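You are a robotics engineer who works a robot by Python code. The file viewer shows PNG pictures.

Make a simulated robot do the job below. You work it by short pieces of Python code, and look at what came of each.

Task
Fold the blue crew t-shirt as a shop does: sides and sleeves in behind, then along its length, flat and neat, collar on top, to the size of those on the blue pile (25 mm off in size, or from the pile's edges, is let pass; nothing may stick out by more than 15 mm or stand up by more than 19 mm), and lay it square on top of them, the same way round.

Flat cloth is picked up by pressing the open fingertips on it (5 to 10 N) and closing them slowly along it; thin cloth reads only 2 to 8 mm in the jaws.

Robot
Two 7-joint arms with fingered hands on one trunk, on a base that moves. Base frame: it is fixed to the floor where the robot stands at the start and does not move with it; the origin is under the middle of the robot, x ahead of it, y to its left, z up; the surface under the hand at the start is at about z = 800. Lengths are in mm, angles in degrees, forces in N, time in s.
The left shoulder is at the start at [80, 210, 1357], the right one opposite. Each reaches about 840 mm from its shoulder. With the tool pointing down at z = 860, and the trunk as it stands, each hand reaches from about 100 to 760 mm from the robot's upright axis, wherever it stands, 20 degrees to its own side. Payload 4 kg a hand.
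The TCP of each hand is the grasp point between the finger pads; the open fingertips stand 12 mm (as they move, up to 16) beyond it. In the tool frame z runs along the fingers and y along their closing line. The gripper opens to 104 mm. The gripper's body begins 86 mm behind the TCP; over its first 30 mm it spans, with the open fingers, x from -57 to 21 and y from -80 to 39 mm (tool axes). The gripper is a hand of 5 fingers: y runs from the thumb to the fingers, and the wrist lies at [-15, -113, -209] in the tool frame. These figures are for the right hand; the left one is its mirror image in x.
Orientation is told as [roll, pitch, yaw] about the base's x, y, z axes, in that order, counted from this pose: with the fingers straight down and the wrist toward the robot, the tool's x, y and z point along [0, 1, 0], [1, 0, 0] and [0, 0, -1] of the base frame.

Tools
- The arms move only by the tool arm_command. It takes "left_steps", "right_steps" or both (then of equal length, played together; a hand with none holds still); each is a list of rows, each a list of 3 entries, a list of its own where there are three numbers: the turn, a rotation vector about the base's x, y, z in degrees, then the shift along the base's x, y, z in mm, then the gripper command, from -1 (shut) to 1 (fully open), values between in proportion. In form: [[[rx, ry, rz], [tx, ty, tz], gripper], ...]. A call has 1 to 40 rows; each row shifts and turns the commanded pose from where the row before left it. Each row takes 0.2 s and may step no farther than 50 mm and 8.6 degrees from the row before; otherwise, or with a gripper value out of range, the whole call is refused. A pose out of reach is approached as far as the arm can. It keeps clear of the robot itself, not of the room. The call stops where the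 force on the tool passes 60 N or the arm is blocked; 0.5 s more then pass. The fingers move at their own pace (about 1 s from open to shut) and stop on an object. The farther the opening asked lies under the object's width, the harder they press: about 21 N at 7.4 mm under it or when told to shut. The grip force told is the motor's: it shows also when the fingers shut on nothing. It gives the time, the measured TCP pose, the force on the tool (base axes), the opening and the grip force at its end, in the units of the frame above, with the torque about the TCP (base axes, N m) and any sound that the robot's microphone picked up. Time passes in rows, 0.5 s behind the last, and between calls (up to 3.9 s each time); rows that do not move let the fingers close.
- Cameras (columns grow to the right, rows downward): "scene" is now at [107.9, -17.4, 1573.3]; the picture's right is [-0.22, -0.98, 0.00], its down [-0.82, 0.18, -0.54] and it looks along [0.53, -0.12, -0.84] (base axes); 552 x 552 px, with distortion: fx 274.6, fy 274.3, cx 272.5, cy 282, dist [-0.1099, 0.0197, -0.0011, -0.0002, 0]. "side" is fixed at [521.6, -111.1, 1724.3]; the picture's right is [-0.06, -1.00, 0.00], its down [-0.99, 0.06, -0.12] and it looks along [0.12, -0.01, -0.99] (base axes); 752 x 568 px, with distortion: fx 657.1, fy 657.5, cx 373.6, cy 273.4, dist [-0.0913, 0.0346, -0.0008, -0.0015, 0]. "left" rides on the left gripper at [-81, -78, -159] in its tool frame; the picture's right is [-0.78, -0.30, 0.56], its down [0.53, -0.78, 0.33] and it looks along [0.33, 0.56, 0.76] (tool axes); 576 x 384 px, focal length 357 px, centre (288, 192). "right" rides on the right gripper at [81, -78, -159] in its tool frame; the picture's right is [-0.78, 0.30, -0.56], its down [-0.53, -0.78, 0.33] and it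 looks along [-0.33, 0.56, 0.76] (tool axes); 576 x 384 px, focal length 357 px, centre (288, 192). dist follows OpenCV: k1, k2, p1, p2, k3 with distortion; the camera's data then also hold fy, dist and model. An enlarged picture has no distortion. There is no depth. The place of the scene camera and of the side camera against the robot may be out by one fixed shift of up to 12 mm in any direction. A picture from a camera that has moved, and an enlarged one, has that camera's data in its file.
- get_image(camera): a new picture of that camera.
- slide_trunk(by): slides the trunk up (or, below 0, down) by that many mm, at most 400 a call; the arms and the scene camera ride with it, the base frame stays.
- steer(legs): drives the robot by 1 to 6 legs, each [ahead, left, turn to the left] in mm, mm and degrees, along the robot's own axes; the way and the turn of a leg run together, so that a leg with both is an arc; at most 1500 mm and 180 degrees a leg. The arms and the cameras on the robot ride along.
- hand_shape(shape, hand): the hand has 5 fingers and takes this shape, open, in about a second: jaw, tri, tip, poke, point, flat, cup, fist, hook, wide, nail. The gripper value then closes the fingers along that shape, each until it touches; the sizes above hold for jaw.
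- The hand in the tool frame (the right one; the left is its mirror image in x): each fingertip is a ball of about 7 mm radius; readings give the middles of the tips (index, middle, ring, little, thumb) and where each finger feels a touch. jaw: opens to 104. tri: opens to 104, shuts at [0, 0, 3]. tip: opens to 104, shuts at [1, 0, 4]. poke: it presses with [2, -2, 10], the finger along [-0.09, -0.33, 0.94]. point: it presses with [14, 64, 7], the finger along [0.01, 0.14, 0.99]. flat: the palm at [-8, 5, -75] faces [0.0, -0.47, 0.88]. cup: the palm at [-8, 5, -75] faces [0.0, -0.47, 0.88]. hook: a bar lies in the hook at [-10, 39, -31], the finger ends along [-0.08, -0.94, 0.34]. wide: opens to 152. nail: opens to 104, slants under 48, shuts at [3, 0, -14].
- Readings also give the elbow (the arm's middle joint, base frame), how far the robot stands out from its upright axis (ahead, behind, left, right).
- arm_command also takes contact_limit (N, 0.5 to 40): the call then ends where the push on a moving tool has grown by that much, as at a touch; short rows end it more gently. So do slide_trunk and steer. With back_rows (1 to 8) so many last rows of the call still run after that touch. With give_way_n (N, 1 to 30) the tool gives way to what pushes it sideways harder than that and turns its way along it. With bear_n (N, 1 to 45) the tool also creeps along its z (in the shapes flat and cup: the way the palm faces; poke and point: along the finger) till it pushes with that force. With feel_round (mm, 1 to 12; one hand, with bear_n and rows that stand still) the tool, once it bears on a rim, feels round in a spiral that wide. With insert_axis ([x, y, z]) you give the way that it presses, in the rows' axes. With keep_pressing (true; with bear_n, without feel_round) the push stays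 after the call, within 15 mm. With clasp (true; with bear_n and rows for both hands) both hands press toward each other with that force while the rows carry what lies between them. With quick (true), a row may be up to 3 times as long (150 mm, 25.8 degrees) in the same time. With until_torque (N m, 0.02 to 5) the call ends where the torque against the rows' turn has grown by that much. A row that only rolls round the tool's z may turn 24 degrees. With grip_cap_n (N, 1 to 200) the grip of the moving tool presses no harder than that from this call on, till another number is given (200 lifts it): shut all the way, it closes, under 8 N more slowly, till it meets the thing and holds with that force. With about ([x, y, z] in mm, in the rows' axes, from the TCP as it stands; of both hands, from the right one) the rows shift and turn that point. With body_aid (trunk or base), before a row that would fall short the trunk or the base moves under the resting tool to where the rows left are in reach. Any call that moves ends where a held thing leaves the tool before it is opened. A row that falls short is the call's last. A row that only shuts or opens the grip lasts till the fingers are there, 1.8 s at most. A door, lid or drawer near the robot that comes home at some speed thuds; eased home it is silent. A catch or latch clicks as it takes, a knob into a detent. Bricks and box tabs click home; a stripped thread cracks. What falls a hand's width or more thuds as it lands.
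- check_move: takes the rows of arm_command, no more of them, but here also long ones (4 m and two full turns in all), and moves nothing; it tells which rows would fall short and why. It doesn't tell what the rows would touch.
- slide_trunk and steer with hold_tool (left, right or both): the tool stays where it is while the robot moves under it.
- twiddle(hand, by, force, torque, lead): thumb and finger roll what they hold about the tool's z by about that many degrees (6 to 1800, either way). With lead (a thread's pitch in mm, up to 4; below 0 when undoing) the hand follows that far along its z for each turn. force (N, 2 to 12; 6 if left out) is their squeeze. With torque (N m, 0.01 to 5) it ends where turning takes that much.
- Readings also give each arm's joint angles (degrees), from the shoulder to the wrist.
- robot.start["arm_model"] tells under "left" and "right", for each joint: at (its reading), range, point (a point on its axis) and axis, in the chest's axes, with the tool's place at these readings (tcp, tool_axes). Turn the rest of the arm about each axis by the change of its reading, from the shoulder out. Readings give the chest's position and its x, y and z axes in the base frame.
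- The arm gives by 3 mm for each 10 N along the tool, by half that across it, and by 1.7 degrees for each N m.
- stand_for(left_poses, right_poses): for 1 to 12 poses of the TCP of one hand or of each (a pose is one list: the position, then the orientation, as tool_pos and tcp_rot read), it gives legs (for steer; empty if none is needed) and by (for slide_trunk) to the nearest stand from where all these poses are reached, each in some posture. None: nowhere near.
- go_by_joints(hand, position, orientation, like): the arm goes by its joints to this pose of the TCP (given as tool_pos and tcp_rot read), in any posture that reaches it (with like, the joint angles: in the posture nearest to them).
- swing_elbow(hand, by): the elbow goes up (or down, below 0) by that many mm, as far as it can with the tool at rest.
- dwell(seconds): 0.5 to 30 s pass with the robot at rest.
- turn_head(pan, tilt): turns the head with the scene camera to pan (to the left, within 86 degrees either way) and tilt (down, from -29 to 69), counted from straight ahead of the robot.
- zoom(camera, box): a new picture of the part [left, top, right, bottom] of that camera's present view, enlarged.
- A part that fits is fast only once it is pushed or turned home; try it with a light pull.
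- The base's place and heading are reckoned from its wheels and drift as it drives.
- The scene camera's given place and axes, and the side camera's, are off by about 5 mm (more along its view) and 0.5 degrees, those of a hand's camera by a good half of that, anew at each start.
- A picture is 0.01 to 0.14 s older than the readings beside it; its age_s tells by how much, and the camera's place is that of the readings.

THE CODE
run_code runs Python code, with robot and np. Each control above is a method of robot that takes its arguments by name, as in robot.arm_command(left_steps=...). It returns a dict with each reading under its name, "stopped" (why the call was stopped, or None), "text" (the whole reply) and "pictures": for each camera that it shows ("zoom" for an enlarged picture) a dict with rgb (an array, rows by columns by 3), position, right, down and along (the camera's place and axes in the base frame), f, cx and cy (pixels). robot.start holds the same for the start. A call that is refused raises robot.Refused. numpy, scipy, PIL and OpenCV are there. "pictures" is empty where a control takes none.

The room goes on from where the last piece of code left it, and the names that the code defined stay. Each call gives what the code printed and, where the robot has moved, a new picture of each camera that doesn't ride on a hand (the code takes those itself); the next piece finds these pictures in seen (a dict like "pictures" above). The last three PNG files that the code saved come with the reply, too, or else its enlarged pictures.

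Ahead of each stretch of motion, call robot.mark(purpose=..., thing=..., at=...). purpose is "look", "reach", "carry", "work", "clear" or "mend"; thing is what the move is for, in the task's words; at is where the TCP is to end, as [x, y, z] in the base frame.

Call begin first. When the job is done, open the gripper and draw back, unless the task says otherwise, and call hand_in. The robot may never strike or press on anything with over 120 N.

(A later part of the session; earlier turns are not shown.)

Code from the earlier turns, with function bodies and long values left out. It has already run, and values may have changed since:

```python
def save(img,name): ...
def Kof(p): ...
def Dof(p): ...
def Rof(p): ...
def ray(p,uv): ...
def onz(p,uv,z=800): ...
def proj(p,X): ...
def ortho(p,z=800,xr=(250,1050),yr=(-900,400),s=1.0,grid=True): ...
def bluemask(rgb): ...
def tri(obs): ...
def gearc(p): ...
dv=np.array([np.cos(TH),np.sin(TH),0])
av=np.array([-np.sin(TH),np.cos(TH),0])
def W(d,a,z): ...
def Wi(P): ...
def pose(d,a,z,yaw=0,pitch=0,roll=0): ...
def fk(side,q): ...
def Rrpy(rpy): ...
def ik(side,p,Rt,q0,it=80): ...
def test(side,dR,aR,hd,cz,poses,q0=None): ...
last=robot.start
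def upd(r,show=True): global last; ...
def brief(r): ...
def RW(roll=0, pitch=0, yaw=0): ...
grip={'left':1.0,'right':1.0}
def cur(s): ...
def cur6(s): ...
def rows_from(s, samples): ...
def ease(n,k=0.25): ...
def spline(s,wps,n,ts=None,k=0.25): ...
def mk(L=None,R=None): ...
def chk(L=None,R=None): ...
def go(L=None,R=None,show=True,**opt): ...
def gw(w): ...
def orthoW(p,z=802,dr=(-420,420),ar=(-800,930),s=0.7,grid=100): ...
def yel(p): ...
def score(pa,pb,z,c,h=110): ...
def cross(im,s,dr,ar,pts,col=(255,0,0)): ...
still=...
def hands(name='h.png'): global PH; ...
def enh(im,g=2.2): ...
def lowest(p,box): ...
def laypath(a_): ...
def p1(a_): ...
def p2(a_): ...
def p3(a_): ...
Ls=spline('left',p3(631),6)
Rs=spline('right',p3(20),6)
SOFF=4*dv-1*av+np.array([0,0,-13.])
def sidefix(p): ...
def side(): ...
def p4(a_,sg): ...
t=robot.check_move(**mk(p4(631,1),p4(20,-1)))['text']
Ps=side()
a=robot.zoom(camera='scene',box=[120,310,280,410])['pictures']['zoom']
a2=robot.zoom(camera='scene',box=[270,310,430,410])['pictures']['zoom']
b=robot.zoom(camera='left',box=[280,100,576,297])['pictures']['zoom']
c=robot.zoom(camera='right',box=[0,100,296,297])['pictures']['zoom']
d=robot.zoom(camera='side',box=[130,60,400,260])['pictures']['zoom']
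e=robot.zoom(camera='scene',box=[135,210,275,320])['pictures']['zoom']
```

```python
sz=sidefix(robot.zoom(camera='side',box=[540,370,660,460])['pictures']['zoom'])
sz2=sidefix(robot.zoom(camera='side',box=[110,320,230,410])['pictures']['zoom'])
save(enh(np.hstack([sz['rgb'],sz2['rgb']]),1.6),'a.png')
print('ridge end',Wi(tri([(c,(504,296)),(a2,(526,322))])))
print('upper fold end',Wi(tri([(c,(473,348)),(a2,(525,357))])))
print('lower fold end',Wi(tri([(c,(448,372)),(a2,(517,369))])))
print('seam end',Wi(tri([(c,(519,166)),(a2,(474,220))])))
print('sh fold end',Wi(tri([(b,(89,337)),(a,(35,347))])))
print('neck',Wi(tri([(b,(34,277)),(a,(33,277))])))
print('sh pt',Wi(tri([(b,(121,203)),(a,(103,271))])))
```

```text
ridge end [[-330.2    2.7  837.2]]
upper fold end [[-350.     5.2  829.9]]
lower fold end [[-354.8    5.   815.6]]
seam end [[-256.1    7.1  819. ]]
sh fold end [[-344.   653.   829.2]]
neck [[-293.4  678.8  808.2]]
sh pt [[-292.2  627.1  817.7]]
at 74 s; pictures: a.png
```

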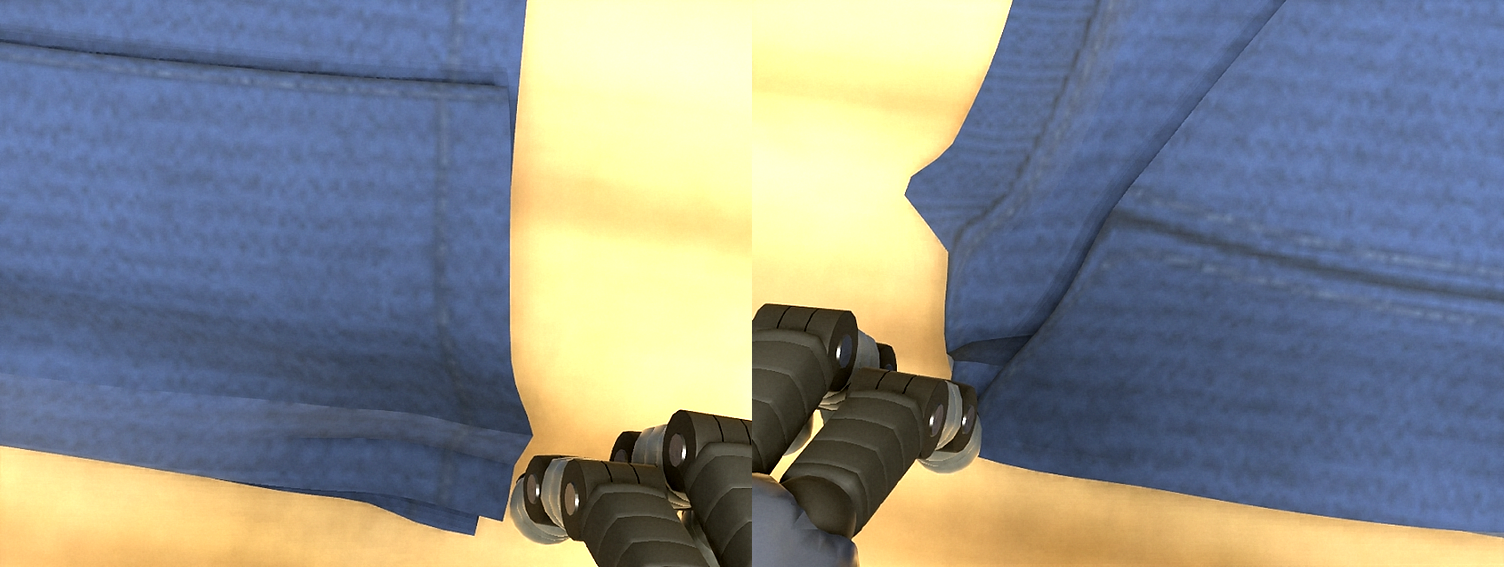

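```python
robot.mark(purpose='work',thing='blue crew t-shirt, pat the first fold flat',at=W(-330,200,745).tolist())
r=upd(robot.hand_shape(shape='flat',hand='left'),False)
r=upd(robot.hand_shape(shape='flat',hand='right'))
grip['left']=grip['right']=1.0
print(r['text'])
n=np.array([0,-0.47,0.88]); n/=np.linalg.norm(n); f=np.array([0,0.88,0.47]); f/=np.linalg.norm(f)
for s in ('left','right'):
    T=np.array(r[s+'_fingertips'])-np.array([0,5,-75])
    print(s,np.c_[T[:,0],T@f,T@n])
hands()
```

```text
t 75.5 stopped None base [210.0, -61.5, -10.8] chest [209.9, -61.8, 1218.6]
  left dAz [-358.1  641.3  884.5] rot [0.2, -9.1, -10.9] F [0.3, -1.0, 0.0] w 0.0 g 0.0 q [ 13. -58.  40. 137.  68. -53. -52.] elb [-743.  476. 1074.]
  right dAz [-358.3    9.7  884.7] rot [-0.1, -9.1, -10.5] F [-0.3, -0.3, 0.2] w 0.0 g 0.0 q [  6. -58.  48. 134.  72. -53. -50.] elb [-748.  168. 1069.]
time_s: 75.5
left_tool_pos: [474.2, 197.1, 884.5]
left_tcp_rot: [0.2, -9.1, -10.9]
left_force: [0.3, -1.0, 0.0]
left_ft_torque: [0.27, 0.22, -0.04]
left_width: 0.0
left_grasp_force: 0.0
left_shape: flat
left_fingertips: [[-12.6, 97.7, -25.5], [10.4, 105.3, -20.1], [33.7, 97.8, -23.8], [54.7, 75.4, -36.2], [-41.8, 56.7, -46.6]]
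left_joint angles: [13.1, -58.5, 39.8, 137.2, 67.7, -52.9, -52.0]
left_elbow: [65.0, 106.0, 1074.0]
right_tool_pos: [356.7, -423.4, 884.7]
right_tcp_rot: [-0.1, -9.1, -10.5]
right_force: [-0.3, -0.3, 0.2]
right_ft_torque: [0.09, -0.14, -0.14]
right_width: 0.0
right_grasp_force: 0.0
right_shape: flat
right_fingertips: [[11.7, 95.2, -22.2], [-9.7, 104.9, -17.2], [-32.4, 93.5, -20.3], [-53.5, 72.8, -31.8], [44.7, 53.6, -45.9]]
right_joint angles: [5.8, -57.8, 47.5, 134.0, 72.1, -53.4, -50.1]
right_elbow: [3.0, -195.0, 1069.0]
trunk travel left (down, up): [-592.0, 248.0]
robot x, y, heading: [210.0, -61.5, -10.8]
stands out: [320.0, 270.0, 370.0, 400.0]
chest position: [209.9, -61.8, 1218.6]
chest axes: [[0.9825, -0.1862, 0.0002], [0.1862, 0.9825, 0.0001], [-0.0002, 0.0, 1.0]]
head pan, tilt: [0.0, 58.0]
left [[-12.6 105.1  -0. ]
 [ 10.4 114.3   1.2]
 [ 33.7 106.    1.4]
 [ 54.7  80.4   1.1]
 [-41.8  59.    0.7]]
right [[ 11.7 104.4   4.1]
 [ -9.7 115.3   3.9]
 [-32.4 103.8   6.6]
 [-53.5  80.2   6.2]
 [ 44.7  56.6   2.8]]
at 75 s; pictures: scene, side, h.png
```

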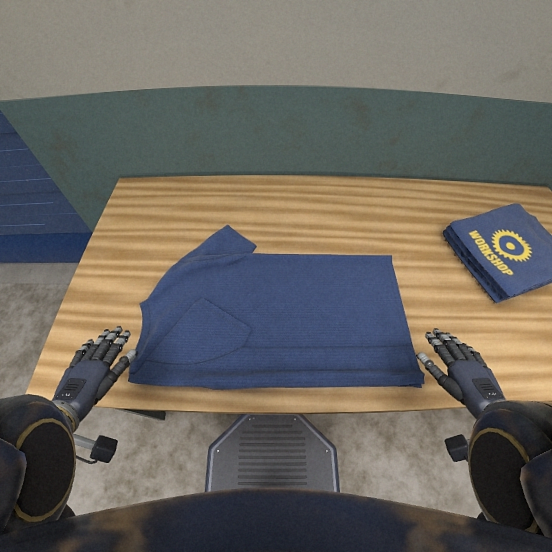

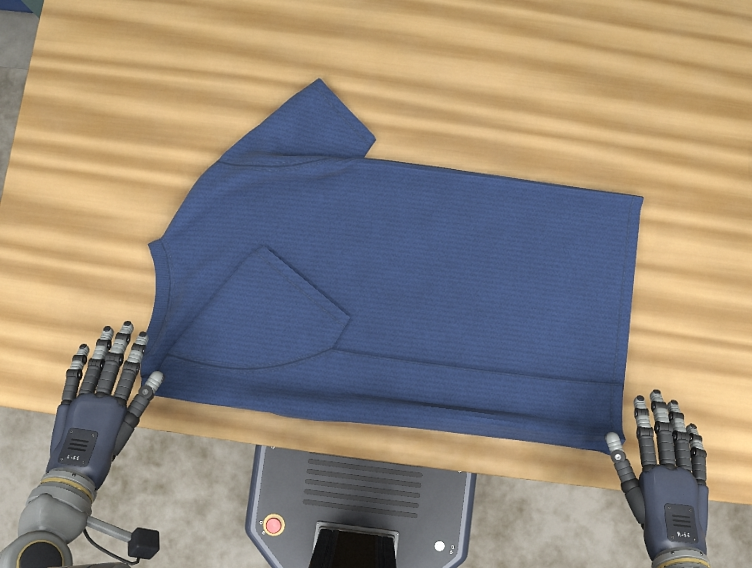

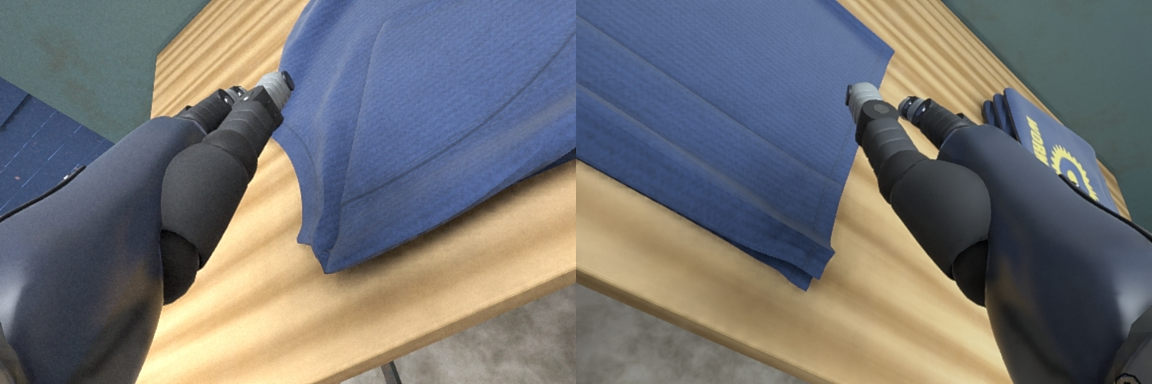

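```python
nn=np.array([0,-0.47,0.88]); nn/=np.linalg.norm(nn); ff=np.array([0,0.88,0.47]); ff/=np.linalg.norm(ff)
def flatpose(s,d,a,z,yaw,pitch=-25,fwd=60,g=1.0):
    # TCP pose that puts the underside of the fingers (fwd mm ahead of the palm's middle) at d,a,z
    sx=-8 if s=='right' else 8
    c=np.array([sx*0.6,5,-75])+fwd*ff+8*nn
    Rm=Rrpy([0,pitch,yaw])
    return list(np.array([d,a,z])-Rm@c)+[0,pitch,yaw,g]
def flatpt(s,fwd=60):
    v=cur6(s); sx=-8 if s=='right' else 8
    return v[:3]+Rrpy(v[3:6])@(np.array([sx*0.6,5,-75])+fwd*ff+8*nn)
print(flatpt('left'),flatpt('right'))
for yw in (40,55,70):
    Ls=spline('left',[flatpose('left',-325,600,880,-yw*0.8),flatpose('left',-328,590,815,-yw),flatpose('left',-328,500,850,-yw),flatpose('left',-328,410,815,-yw)],30)
    Rs=spline('right',[flatpose('right',-325,55,880,yw*0.8),flatpose('right',-328,60,815,yw),flatpose('right',-328,160,850,yw),flatpose('right',-328,260,815,yw)],30)
    print(yw); t=chk(Ls,Rs)
```

```text
[-310.9  645.8  932.3] [-311.1    5.2  932.5]
40
left_steps 30 max step 22.5 mm 4.4 deg
right_steps 30 max step 23.7 mm 4.5 deg
every row is in reach
left fingertips at the last pose, as now bent (base frame): [[476.0, -81.0, 819.0], [500.0, -75.0, 819.0], [512.0, -54.0, 819.0], [513.0, -20.0, 820.0], [425.0, -64.0, 823.0]]
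right fingertips at the last pose, as now bent (base frame): [[464.0, -147.0, 817.0], [484.0, -161.0, 815.0], [486.0, -185.0, 815.0], [474.0, -216.0, 815.0], [406.0, -141.0, 820.0]]
55
left_steps 30 max step 25.5 mm 5.0 deg
right_steps 30 max step 26.2 mm 5.1 deg
every row is in reach
left fingertips at the last pose, as now bent (base frame): [[464.0, -84.0, 820.0], [488.0, -84.0, 819.0], [505.0, -66.0, 819.0], [515.0, -34.0, 820.0], [419.0, -54.0, 823.0]]
right fingertips at the last pose, as now bent (base frame): [[453.0, -140.0, 817.0], [476.0, -149.0, 815.0], [484.0, -171.0, 815.0], [482.0, -205.0, 815.0], [397.0, -149.0, 820.0]]
70
left_steps 30 max step 27.7 mm 5.9 deg
right_steps 30 max step 29.0 mm 5.9 deg
every row is in reach
left fingertips at the last pose, as now bent (base frame): [[452.0, -83.0, 819.0], [475.0, -90.0, 819.0], [496.0, -77.0, 819.0], [514.0, -48.0, 820.0], [416.0, -43.0, 823.0]]
right fingertips at the last pose, as now bent (base frame): [[441.0, -136.0, 816.0], [466.0, -138.0, 815.0], [480.0, -158.0, 815.0], [485.0, -191.0, 815.0], [389.0, -159.0, 820.0]]
at 75 s; pictures: scene, side
```

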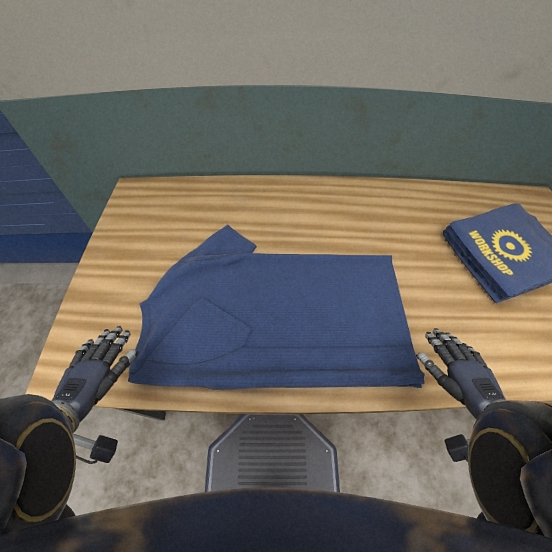

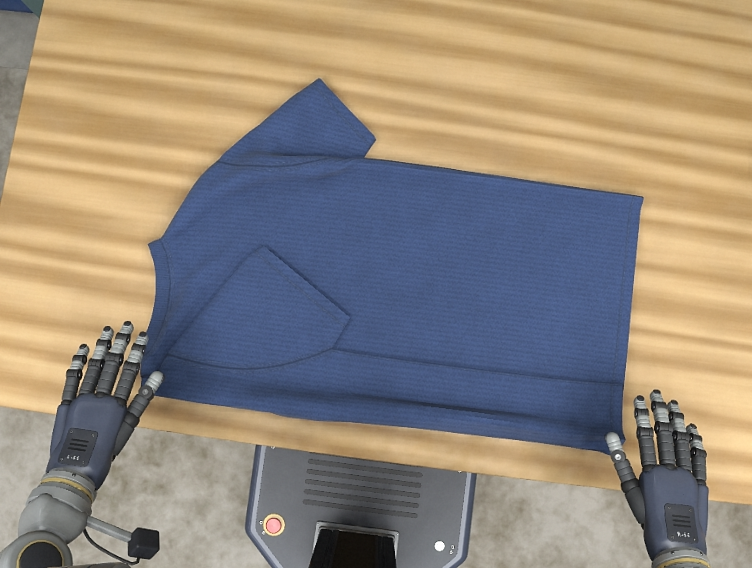

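```python
robot.mark(purpose='work',thing='blue crew t-shirt, pat the first fold flat',at=W(*flatpose('right',-335,72,812,70)[:3]).tolist())
Ls=spline('left',[flatpose('left',-312,600,885,-58),flatpose('left',-316,586,852,-70),flatpose('left',-334,585,824,-70)],15)
Rs=spline('right',[flatpose('right',-312,55,885,58),flatpose('right',-316,71,852,70),flatpose('right',-334,72,824,70)],15)
t=chk(Ls,Rs)
if t.startswith('every'):
    r=go(Ls,Rs)
    print(flatpt('left'),flatpt('right'))
    r=upd(robot.arm_command(left_steps=still(1,6),right_steps=still(1,6),bear_n=12))
    print(flatpt('left'),flatpt('right'))
    print(r['text'])
hands()
```

```text
left_steps 15 max step 20.7 mm 7.8 deg
right_steps 15 max step 21.1 mm 7.8 deg
every row is in reach
left fingertips at the last pose, as now bent (base frame): [[478.0, 90.0, 829.0], [501.0, 83.0, 828.0], [523.0, 96.0, 828.0], [540.0, 125.0, 829.0], [442.0, 130.0, 832.0]]
right fingertips at the last pose, as now bent (base frame): [[401.0, -320.0, 826.0], [425.0, -322.0, 824.0], [439.0, -342.0, 824.0], [445.0, -375.0, 824.0], [349.0, -343.0, 829.0]]
t 79.0 stopped None base [210.0, -61.5, -10.8] chest [210.2, -61.8, 1218.2]
  left dAz [-349.5  613.7  764.9] rot [-0.1, -24.9, -80.9] F [-3.3, 1.8, 1.3] w 0.0 g 0.0 q [ -40.  -39.   63.   86.   97.  -90. -112.] elb [-653.  659.  991.]
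  right dAz [-349.    43.9  765.3] rot [0.0, -25.0, 59.3] F [-1.3, 0.0, 1.2] w 96.0 g 0.1 q [ -42.  -39.   67.   84.   98.  -92. -114.] elb [-647.   10.  990.]
[-334.   584.8  823.7] [-333.4   72.6  824.1]
t 80.7 stopped None base [210.0, -61.5, -10.8] chest [210.0, -61.8, 1218.2]
  left dAz [-349.5  614.3  749.3] rot [-0.1, -25.0, -80.9] F [-3.7, 2.2, 2.3] w 0.0 g 0.1 q [ -40.  -38.   63.   83.   96.  -90. -115.] elb [-648.  659.  987.]
  right dAz [-349.    43.1  745.5] rot [-0.2, -25.7, 59.4] F [-1.8, -1.2, 5.0] w 0.0 g 0.1 q [ -44.  -38.   67.   79.   97.  -92. -117.] elb [-640.   10.  985.]
[-334.   585.5  808.1] [-333.8   71.2  804.8]
time_s: 80.7
left_tool_pos: [477.6, 169.0, 749.3]
left_tcp_rot: [-0.1, -25.0, -80.9]
left_force: [-3.7, 2.2, 2.3]
left_mean force: [-3.58, 1.64, 1.68]
left_ft_torque: [-0.49, -0.34, 0.52]
left_width: 0.0
left_grasp_force: 0.1
left_shape: flat
left_fingertips: [[-12.6, 97.7, -25.5], [10.4, 105.3, -20.1], [32.4, 97.5, -23.7], [54.7, 75.4, -36.2], [-41.8, 56.7, -46.6]]
left_joint angles: [-40.3, -38.1, 63.0, 83.1, 95.9, -90.0, -114.9]
left_elbow: [193.0, 268.0, 987.0]
right_tool_pos: [372.1, -392.4, 745.5]
right_tcp_rot: [-0.2, -25.7, 59.4]
right_force: [-1.8, -1.2, 5.0]
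right_mean force: [-1.2, -0.72, 1.83]
right_ft_torque: [0.22, -0.38, -0.18]
right_width: 0.0
right_grasp_force: 0.1
right_shape: flat
right_fingertips: [[11.6, 97.0, -26.2], [-11.3, 106.6, -21.5], [-32.3, 99.0, -24.9], [-55.4, 75.6, -35.9], [39.9, 56.2, -47.4]]
right_joint angles: [-43.8, -37.8, 67.4, 78.7, 97.0, -92.1, -117.2]
right_elbow: [80.0, -371.0, 985.0]
left joints allow a turn about the tool's z of: [110.0, -100.0]
right joints allow a turn about the tool's z of: [100.0, -100.0]
trunk travel left (down, up): [-592.0, 248.0]
robot x, y, heading: [210.0, -61.5, -10.8]
stands out: [300.0, 270.0, 520.0, 540.0]
chest position: [210.0, -61.8, 1218.2]
chest axes: [[0.9825, -0.1862, 0.0001], [0.1862, 0.9825, 0.0], [-0.0001, 0.0, 1.0]]
head pan, tilt: [0.0, 58.0]
at 81 s; pictures: scene, side, h.png
```

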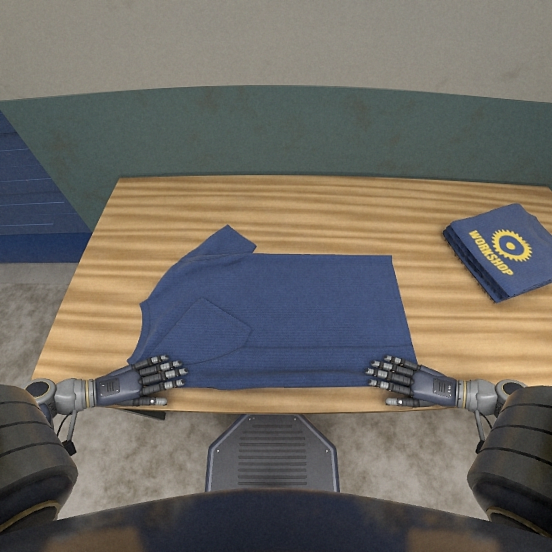

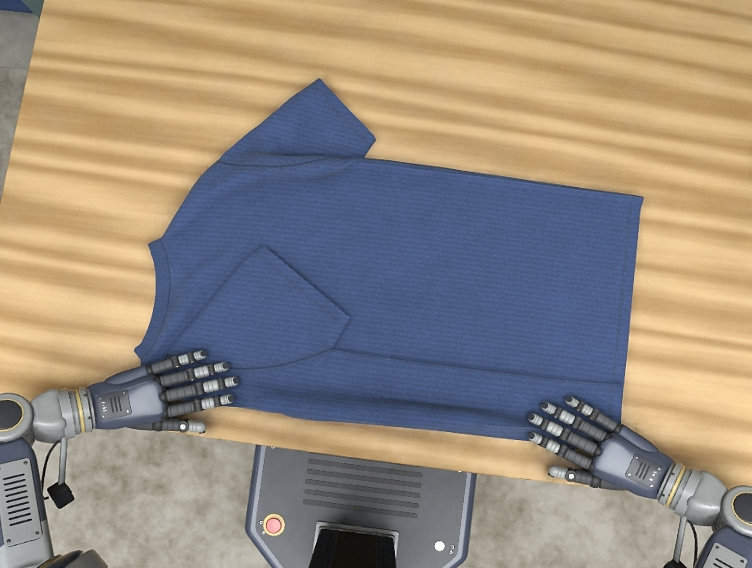

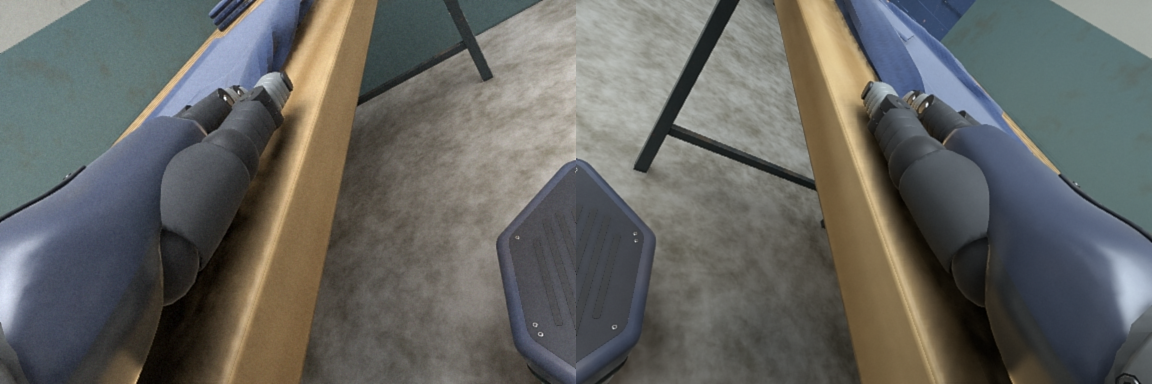

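```python
r=upd(robot.arm_command(left_steps=still(1,5),right_steps=still(1,5),bear_n=12))
print(flatpt('left'),flatpt('right'))
robot.mark(purpose='work',thing='blue crew t-shirt, pat the first fold flat',at=W(*flatpose('right',-335,190,806,70)[:3]).tolist())
Ls=spline('left',[flatpose('left',-333,582,835,-70),flatpose('left',-322,530,858,-70),flatpose('left',-315,470,850,-70)],9)
Rs=spline('right',[flatpose('right',-333,75,835,70),flatpose('right',-322,130,858,70),flatpose('right',-315,185,850,70)],9)
t=robot.check_move(**mk(Ls,Rs))['text']; print(t[:200])
if t.startswith('every'): r=go(Ls,Rs)
hands()
a=robot.zoom(camera='scene',box=[120,310,280,410])['pictures']['zoom']
a2=robot.zoom(camera='scene',box=[270,310,430,410])['pictures']['zoom']
save(enh(np.hstack([a['rgb'][100:450],a2['rgb'][100:450]]),1.6),'a.png')
```

```text
t 82.2 stopped None base [210.0, -61.5, -10.8] chest [209.6, -61.3, 1218.2]
  left dAz [-349.9  614.2  744.4] rot [0.1, -25.9, -81.0] F [-4.0, 1.0, 7.5] w 0.0 g 0.1 q [ -41.  -38.   63.   81.   96.  -90. -116.] elb [-645.  658.  985.]
  right dAz [-348.7   43.6  743.8] rot [-0.6, -26.7, 59.6] F [0.2, 0.7, 12.0] w 0.0 g 0.0 q [ -44.  -37.   68.   77.   98.  -93. -118.] elb [-638.   10.  983.]
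[-334.9  586.3  803.8] [-334.2   70.9  803.6]
every row is in reach
left fingertips at the last pose, as now bent (base frame): [[476.0, -27.0, 852.0], [501.0, -35.0, 851.0], [520.0, -19.0, 854.0], [538.0, 8.0, 853.0], [440.0, 13.0, 855.0]]
right
t 84.6 stopped None base [210.0, -61.5, -10.8] chest [210.3, -61.8, 1218.4]
  left dAz [-330.8  499.1  788.3] rot [-0.3, -24.0, -80.4] F [-2.6, 1.8, 1.3] w 0.0 g 0.1 q [-28. -39.  40. 105.  88. -76. -99.] elb [-672.  630.  992.]
  right dAz [-331.5  155.1  786.9] rot [0.6, -23.1, 58.7] F [-1.5, -0.8, 0.3] w 96.0 g 0.0 q [ -30.  -38.   44.  103.   88.  -79. -100.] elb [-669.   43.  991.]
at 85 s; pictures: scene, side, h.png, a.png
```

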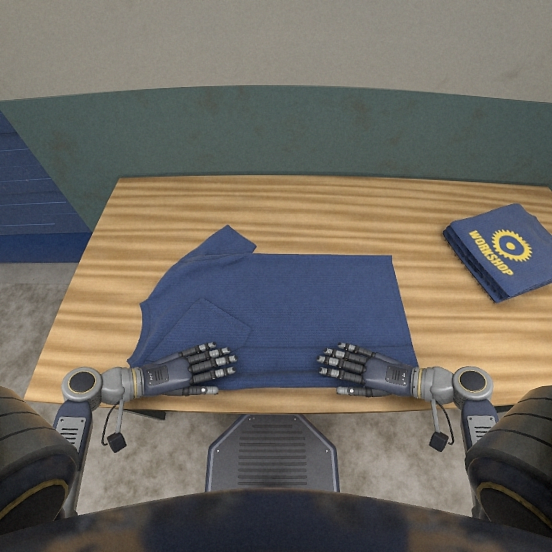

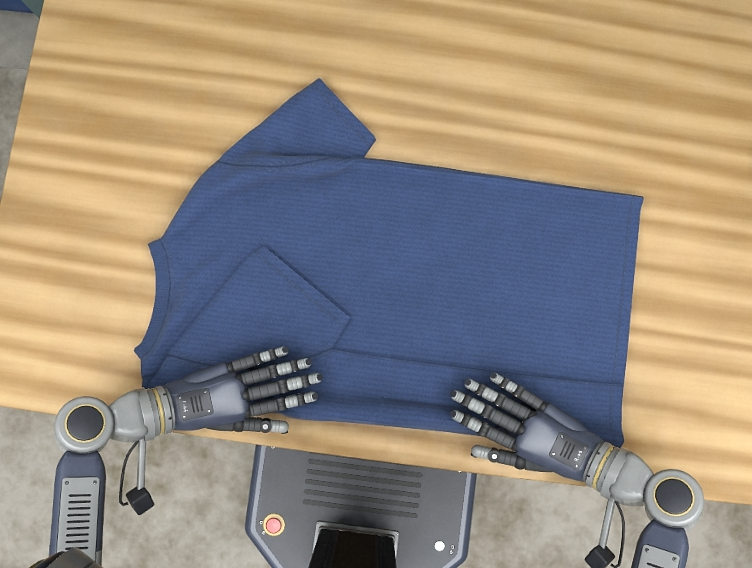

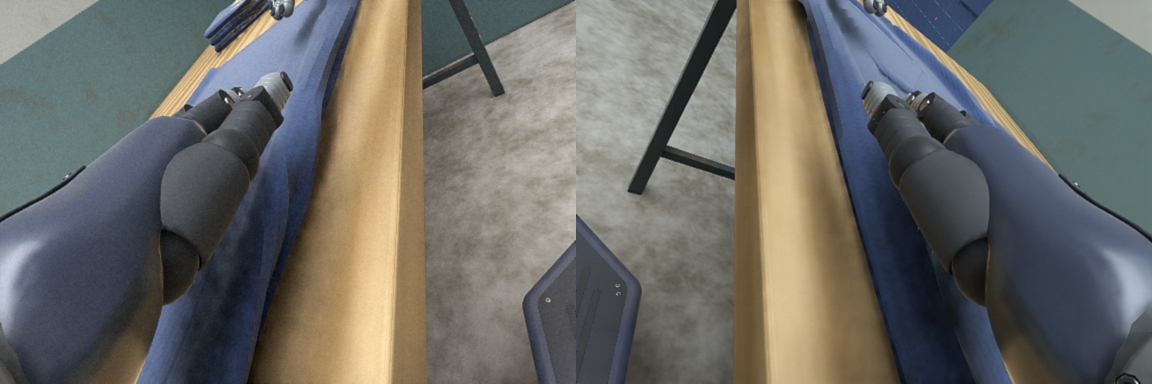

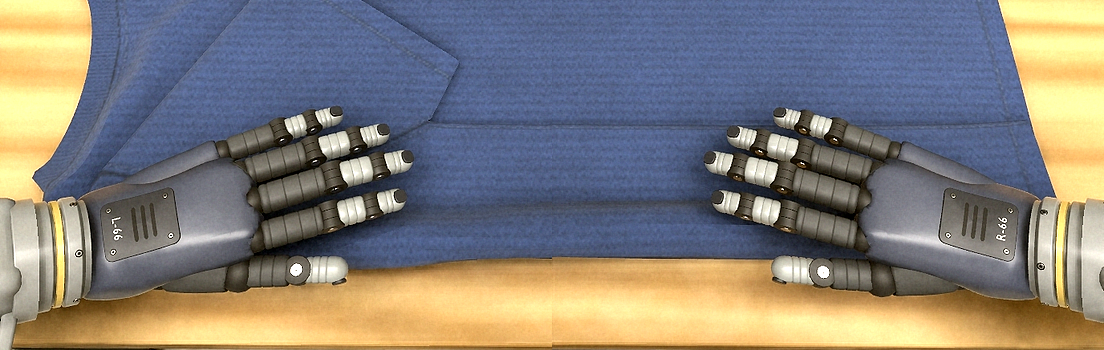

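```python
robot.mark(purpose='work',thing='blue crew t-shirt, pat the first fold flat',at=W(*flatpose('right',-335,200,806,70)[:3]).tolist())
Ls=spline('left',[flatpose('left',-322,460,830,-70,-26),flatpose('left',-336,458,807,-70,-26)],6)
Rs=spline('right',[flatpose('right',-322,198,830,70,-26),flatpose('right',-336,200,807,70,-26)],6)
r=go(Ls,Rs)
r=upd(robot.arm_command(left_steps=still(1,4),right_steps=still(1,4),bear_n=12))
print(flatpt('left'),flatpt('right'))
Ls=spline('left',[flatpose('left',-334,462,840,-70,-26),flatpose('left',-315,490,885,-62,-25),flatpose('left',-290,505,905,-52,-24),flatpose('left',-270,510,915,-45,-22)],14,ts=[0,1,2,3,4])
Rs=spline('right',[flatpose('right',-334,204,835,70,-26),flatpose('right',-318,265,856,70,-26),flatpose('right',-316,322,842,70,-26),flatpose('right',-336,330,807,70,-26)],14)
t=robot.check_move(**mk(Ls,Rs))['text']; print(t[:200])
if t.startswith('every'):
    r=go(Ls,Rs)
    r=upd(robot.arm_command(right_steps=still(1,4),bear_n=12))
hands()
a=robot.zoom(camera='scene',box=[120,310,280,410])['pictures']['zoom']
a2=robot.zoom(camera='scene',box=[270,310,430,410])['pictures']['zoom']
save(enh(np.hstack([a['rgb'][100:450],a2['rgb'][100:450]]),1.6),'a.png')
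```

```text
t 86.3 stopped None base [210.0, -61.5, -10.8] chest [210.2, -61.8, 1218.5]
  left dAz [-351.   485.7  748. ] rot [0.0, -25.7, -80.5] F [-2.4, 1.6, 2.6] w 0.0 g 0.1 q [ -24.  -39.   33.   98.   90.  -72. -109.] elb [-679.  621.  996.]
  right dAz [-351.5  172.   747.8] rot [0.1, -26.1, 59.4] F [0.3, -0.1, 2.7] w 0.0 g 0.0 q [ -25.  -38.   37.   96.   91.  -76. -111.] elb [-675.   54.  993.]
t 87.8 stopped None base [210.0, -61.5, -10.8] chest [209.6, -61.8, 1218.6]
  left dAz [-350.4  485.1  743.4] rot [0.3, -26.8, -80.6] F [-3.0, 1.4, 9.9] w 0.0 g 0.0 q [ -24.  -38.   33.   96.   91.  -73. -111.] elb [-677.  619.  993.]
  right dAz [-350.7  172.2  743.8] rot [-0.3, -27.0, 59.6] F [0.3, 0.6, 9.8] w 0.0 g 0.0 q [ -25.  -38.   37.   94.   92.  -76. -112.] elb [-673.   55.  990.]
[-335.6  458.1  803.3] [-336.2  199.1  803.8]
every row is in reach
left fingertips at the last pose, as now bent (base frame): [[548.0, 5.0, 913.0], [573.0, 9.0, 913.0], [586.0, 30.0, 913.0], [589.0, 63.0, 916.0], [498.0, 27.0, 919.0]]
right fin
t 91.7 stopped None base [210.0, -61.5, -10.8] chest [210.2, -61.8, 1218.3]
  left dAz [-299.2  532.5  854.3] rot [-0.1, -21.2, -56.0] F [-3.8, 1.4, 1.8] w 96.0 g 0.1 q [-15. -44.  39. 122.  83. -64. -79.] elb [-707.  595. 1014.]
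  right dAz [-350.3  302.6  746.2] rot [0.2, -25.7, 59.0] F [0.0, -1.1, 4.8] w 0.0 g 0.0 q [ -22.  -38.    9.  102.   80.  -52. -101.] elb [-676.   56.  993.]
t 93.0 stopped None base [210.0, -61.5, -10.8] chest [210.1, -61.6, 1218.3]
  left dAz [-299.3  532.7  854.2] rot [-0.1, -21.2, -56.1] F [-3.3, 1.4, 1.7] w 96.0 g 0.1 q [-15. -44.  39. 122.  83. -64. -79.] elb [-707.  595. 1014.]
  right dAz [-350.   303.6  744.2] rot [0.0, -26.8, 59.0] F [2.3, 0.6, 11.2] w 0.0 g 0.0 q [ -22.  -38.    9.  101.   82.  -52. -104.] elb [-676.   57.  992.]
at 93 s; pictures: scene, side, h.png, a.png
```

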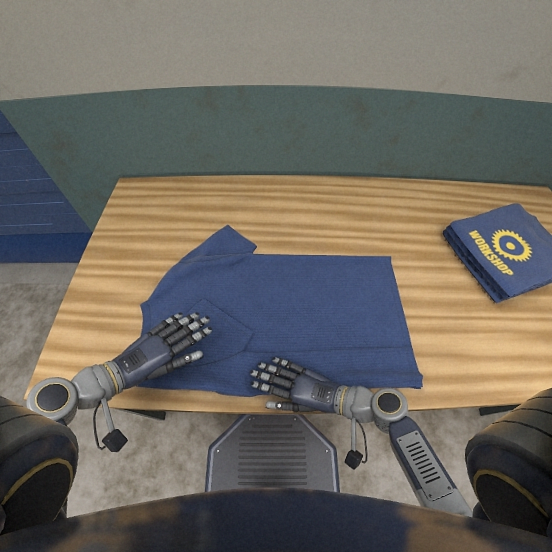

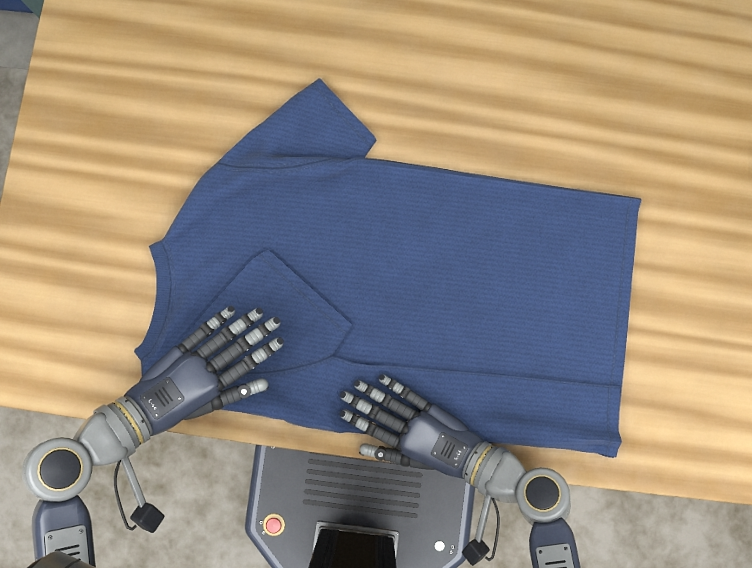

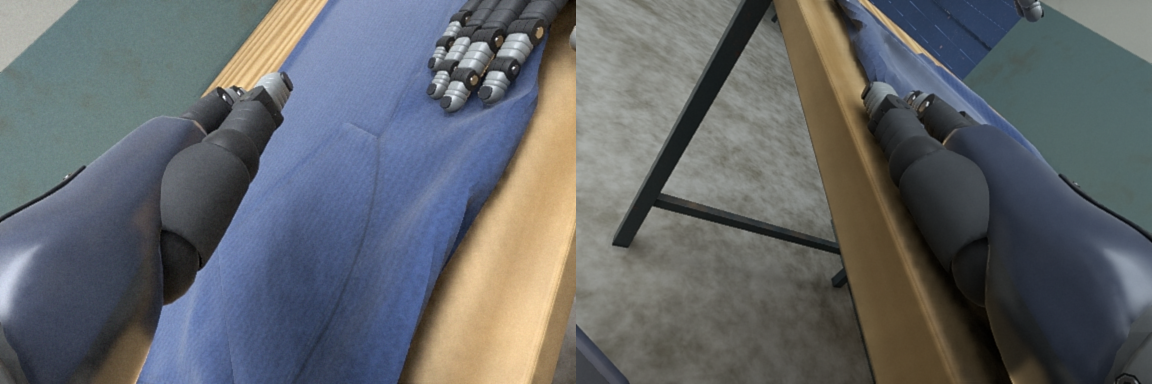

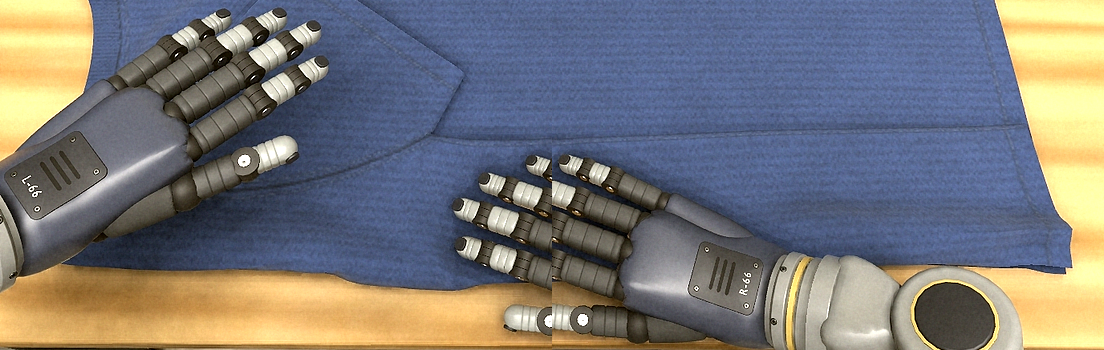

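```python
robot.mark(purpose='reach',thing='blue crew t-shirt, far sleeve and far hem corner',at=W(-20,20,815).tolist())
Ls=spline('left',[[-285,560,900,0,-14,-30,1],[-262,570,925,0,-8,-12,1]],11)
Rs=spline('right',[flatpose('right',-335,328,845,69,-26),[-320,200,860,0,-16,42,1],[-275,90,925,0,-8,18,1]],11)
t=chk(Ls,Rs)
if t.startswith('every'): r=go(Ls,Rs)
hands()
a=robot.zoom(camera='scene',box=[120,310,280,410])['pictures']['zoom']
a2=robot.zoom(camera='scene',box=[270,310,430,410])['pictures']['zoom']
save(enh(np.hstack([a['rgb'][100:450],a2['rgb'][100:450]]),1.6),'a.png')
Ps=side()
save(enh(orthoW(Ps,803,(-420,250),(-100,780),1.3,50),1.5),'o.png')
```

```text
left_steps 11 max step 14.1 mm 4.2 deg
right_steps 11 max step 40.9 mm 10.0 deg
every row is in reach
left fingertips at the last pose, as now bent (base frame): [[636.0, 63.0, 962.0], [654.0, 80.0, 959.0], [654.0, 104.0, 963.0], [641.0, 133.0, 971.0], [586.0, 52.0, 980.0]]
right fingertips at the last pose, as now bent (base frame): [[543.0, -337.0, 955.0], [556.0, -359.0, 950.0], [550.0, -382.0, 953.0], [529.0, -407.0, 964.0], [496.0, -315.0, 972.0]]
Traceback (most recent call last):
  File "code32", line 6, in <module>
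    if t.startswith('every'): r=go(Ls,Rs)
                                ~~^^^^^^^
  File "code9", line 44, in go
    r=robot.arm_command(**mk(L,R),**opt)
Refused: row 5 steps farther than a row can; nothing moved
at 93 s; pictures: scene, side
```

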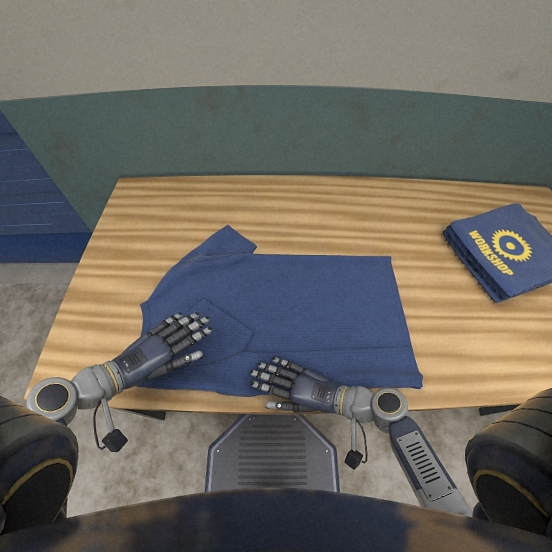

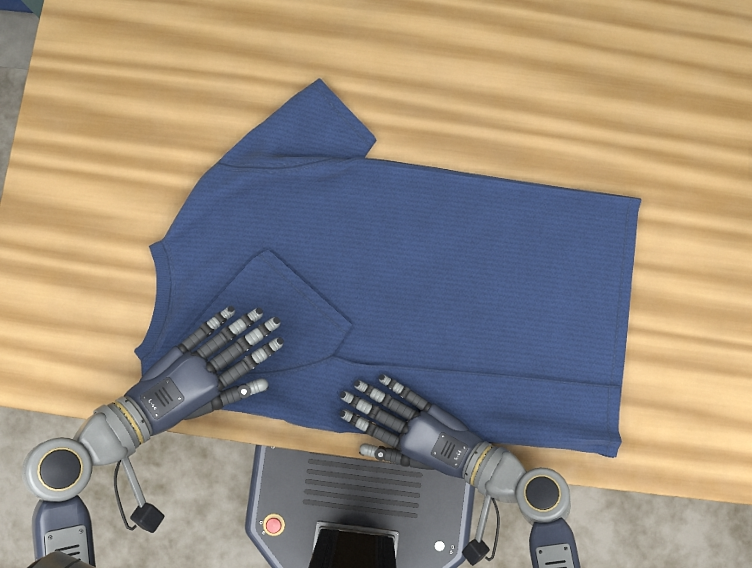

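```python
def okrows(kw): return all(np.linalg.norm(x[1])<=48 and np.linalg.norm(x[0])<=8.3 for v in kw.values() for x in v)
def move(Lw=None,Rw=None,n=8,tsL=None,tsR=None,k=0.25,dry=False,**opt):
    while True:
        Ls=spline('left',Lw,n,tsL,k) if Lw is not None else None
        Rs=spline('right',Rw,n,tsR,k) if Rw is not None else None
        if okrows(mk(Ls,Rs)) or n>=40: break
        n+=1
    t=robot.check_move(**mk(Ls,Rs))['text']
    if dry or not t.startswith('every'):
        print('NOT MOVED, rows',n,t[:700]); return None
    return go(Ls,Rs,**opt)
r=move([[-285,560,900,0,-14,-30,1],[-262,570,925,0,-8,-12,1]],[flatpose('right',-335,328,845,69,-26),[-320,200,860,0,-16,42,1],[-275,90,925,0,-8,18,1]],12)
hands()
a=robot.zoom(camera='scene',box=[120,310,280,410])['pictures']['zoom']
a2=robot.zoom(camera='scene',box=[270,310,430,410])['pictures']['zoom']
save(enh(np.hstack([a['rgb'][100:450],a2['rgb'][100:450]]),1.6),'a.png')
Ps=side()
save(enh(orthoW(Ps,803,(-420,250),(-100,780),1.3,50),1.5),'o.png')
```

```text
t 96.8 stopped None base [210.0, -61.5, -10.8] chest [210.3, -61.8, 1218.8]
  left dAz [-261.7  570.   925.8] rot [0.0, -8.1, -22.7] F [-1.2, -0.8, 0.3] w 96.0 g 0.1 q [-15. -32.  37. 143.  36. -73. -20.] elb [-659.  580.  971.]
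  right dAz [-277.2   87.9  919.3] rot [0.2, -6.2, 7.5] F [-0.4, 0.1, -0.4] w 0.0 g 0.1 q [-11. -29.  46. 140.  48. -81. -34.] elb [-648.  111.  963.]
at 97 s; pictures: scene, side, h.png, a.png, o.png
```

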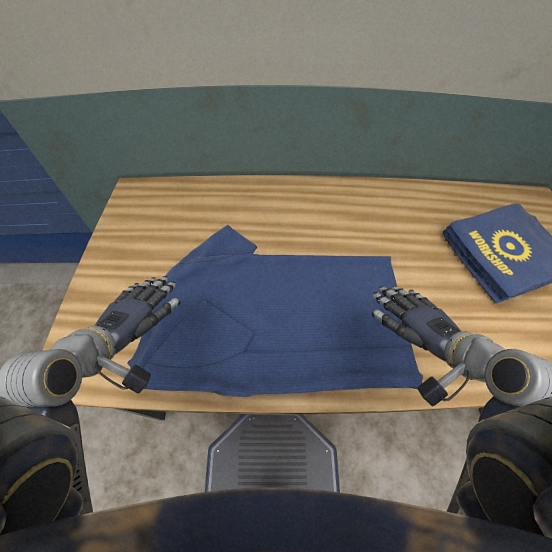

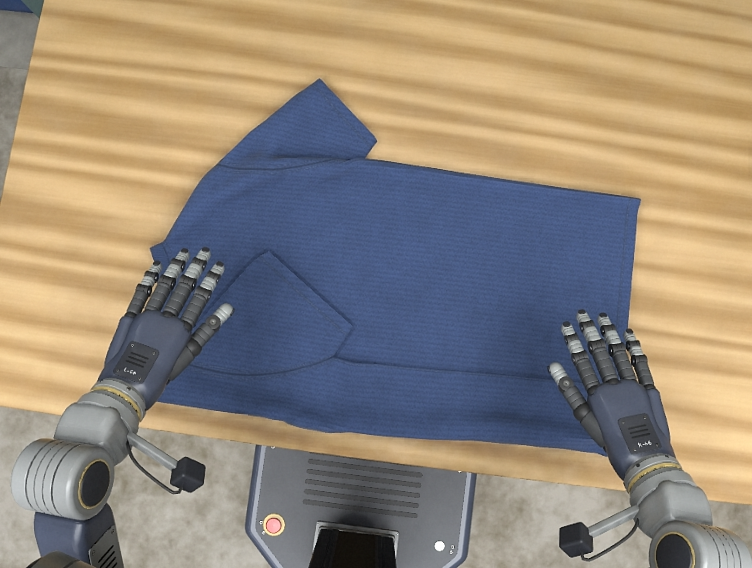

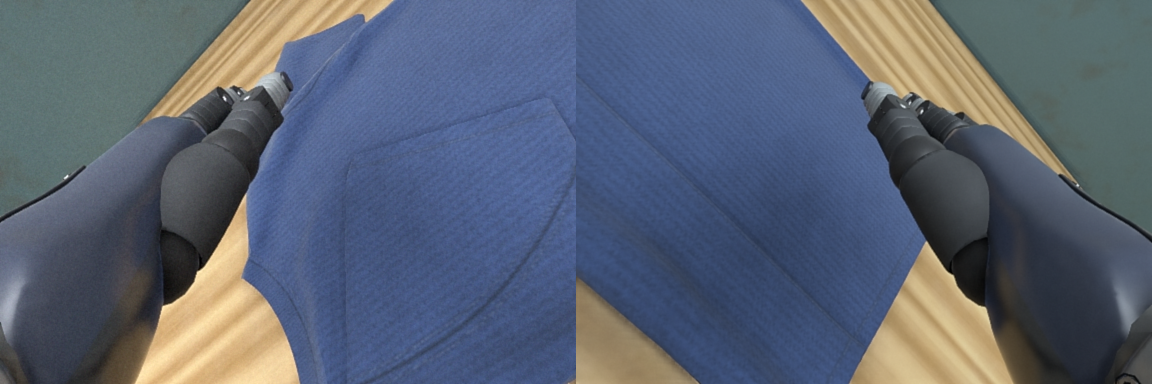

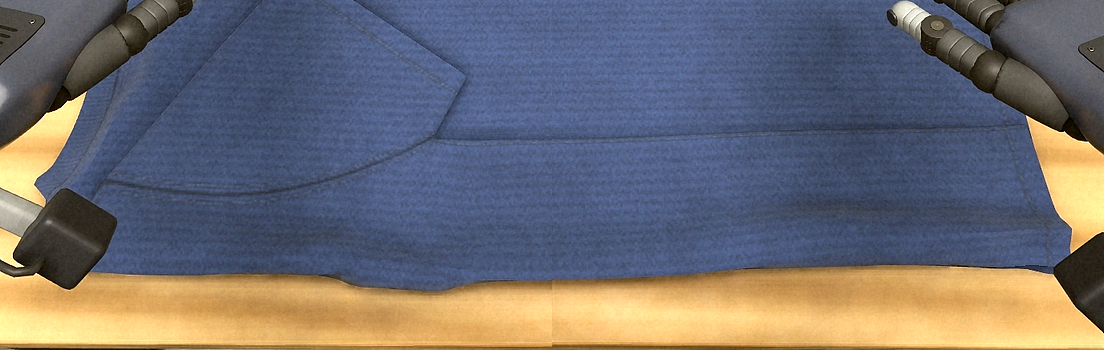

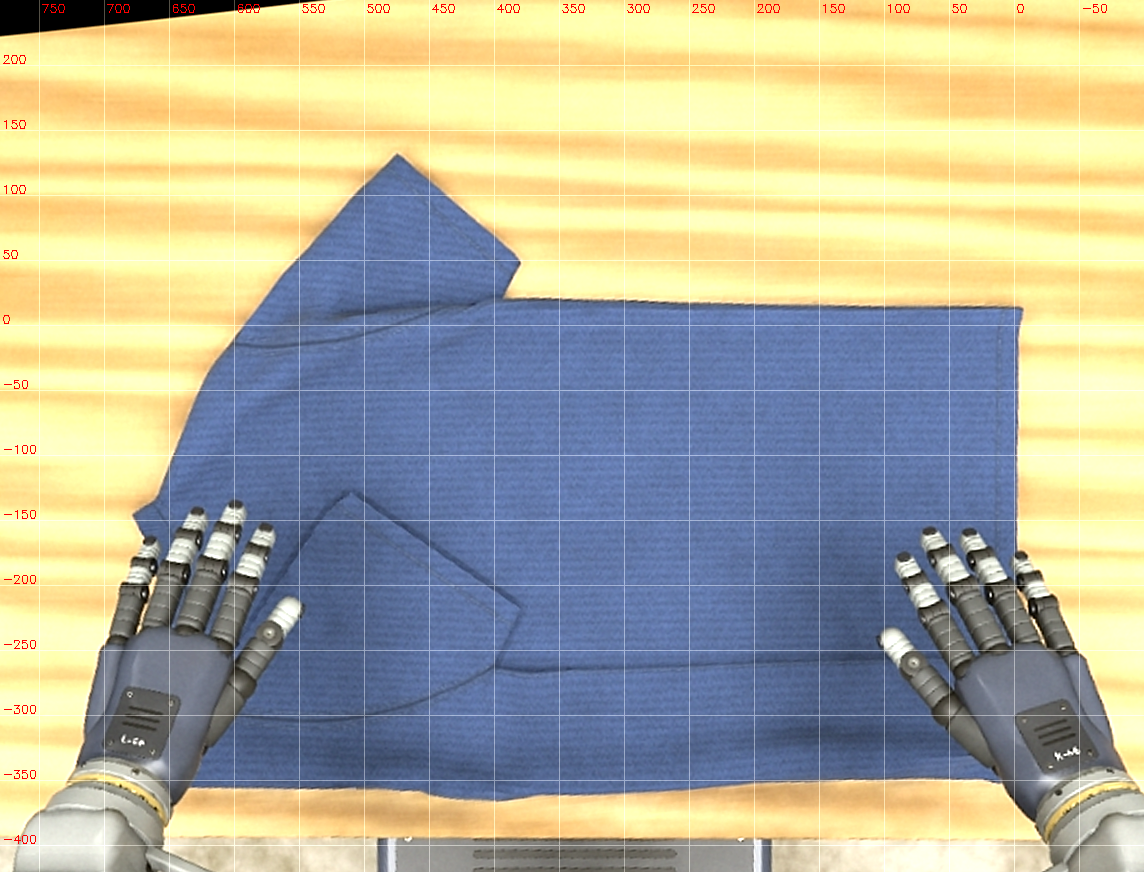

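```python
robot.mark(purpose='reach',thing='blue crew t-shirt, far sleeve and far hem corner',at=W(-16,18,815).tolist())
r=upd(robot.hand_shape(shape='jaw',hand='left'),False)
r=upd(robot.hand_shape(shape='jaw',hand='right'),False)
grip['left']=grip['right']=1.0
gL=gw(42); gR=gw(38)
r=move([[-80,515,925,0,-2,-3,gw(60)],[60,476,885,0,0,0,gL],[86,471,848,0,0,0,gL]],[[-150,45,915,0,-2,6,gw(60)],[-35,20,880,0,0,0,gR],[-17,18,848,0,0,0,gR]],15)
hands()
def tips(s):
    v=cur6(s); return v[:3]+np.array(last[s+'_fingertips'])@Rrpy(v[3:6]).T
print(tips('left'));print(tips('right'))
def handortho(s,c,z=804,h=90,sc=3):
    dr=(c[0]-h,c[0]+h); ar=(c[1]-h,c[1]+h)
    return cross(orthoW(PH[s],z,dr,ar,sc,20),sc,dr,ar,tips(s)[:,:2])
save(np.hstack([handortho('left',(90,470)),handortho('right',(-15,20))]),'o.png')
```

```text
t 103.1 stopped None base [210.0, -61.5, -10.8] chest [211.7, -62.3, 1218.9]
  left dAz [ 85.8 471.2 847.8] rot [0.0, 0.0, -10.7] F [-1.3, -0.3, -0.5] w 42.4 g 0.1 q [-21.  42.  26.  63. -16. -64.  -2.] elb [-320.  472.  981.]
  right dAz [-16.8  18.7 848.5] rot [0.1, 0.1, -10.9] F [-0.2, -0.6, -1.5] w 37.6 g 0.0 q [-13.  30.  45.  86.  -1. -76. -34.] elb [-357.  172.  952.]
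[[114.2 465.3 844. ]
 [113.5 482.6 843.3]
 [114.8 498.6 847.4]
 [116.7 514.2 859.4]
 [ 56.6 471.1 845.6]]
[[  8.7  24.6 843.8]
 [  9.1   7.3 844.5]
 [ 10.   -8.  848. ]
 [ 10.8 -23.7 860.5]
 [-43.1  18.9 845.7]]
at 103 s; pictures: scene, side, h.png, o.png
```

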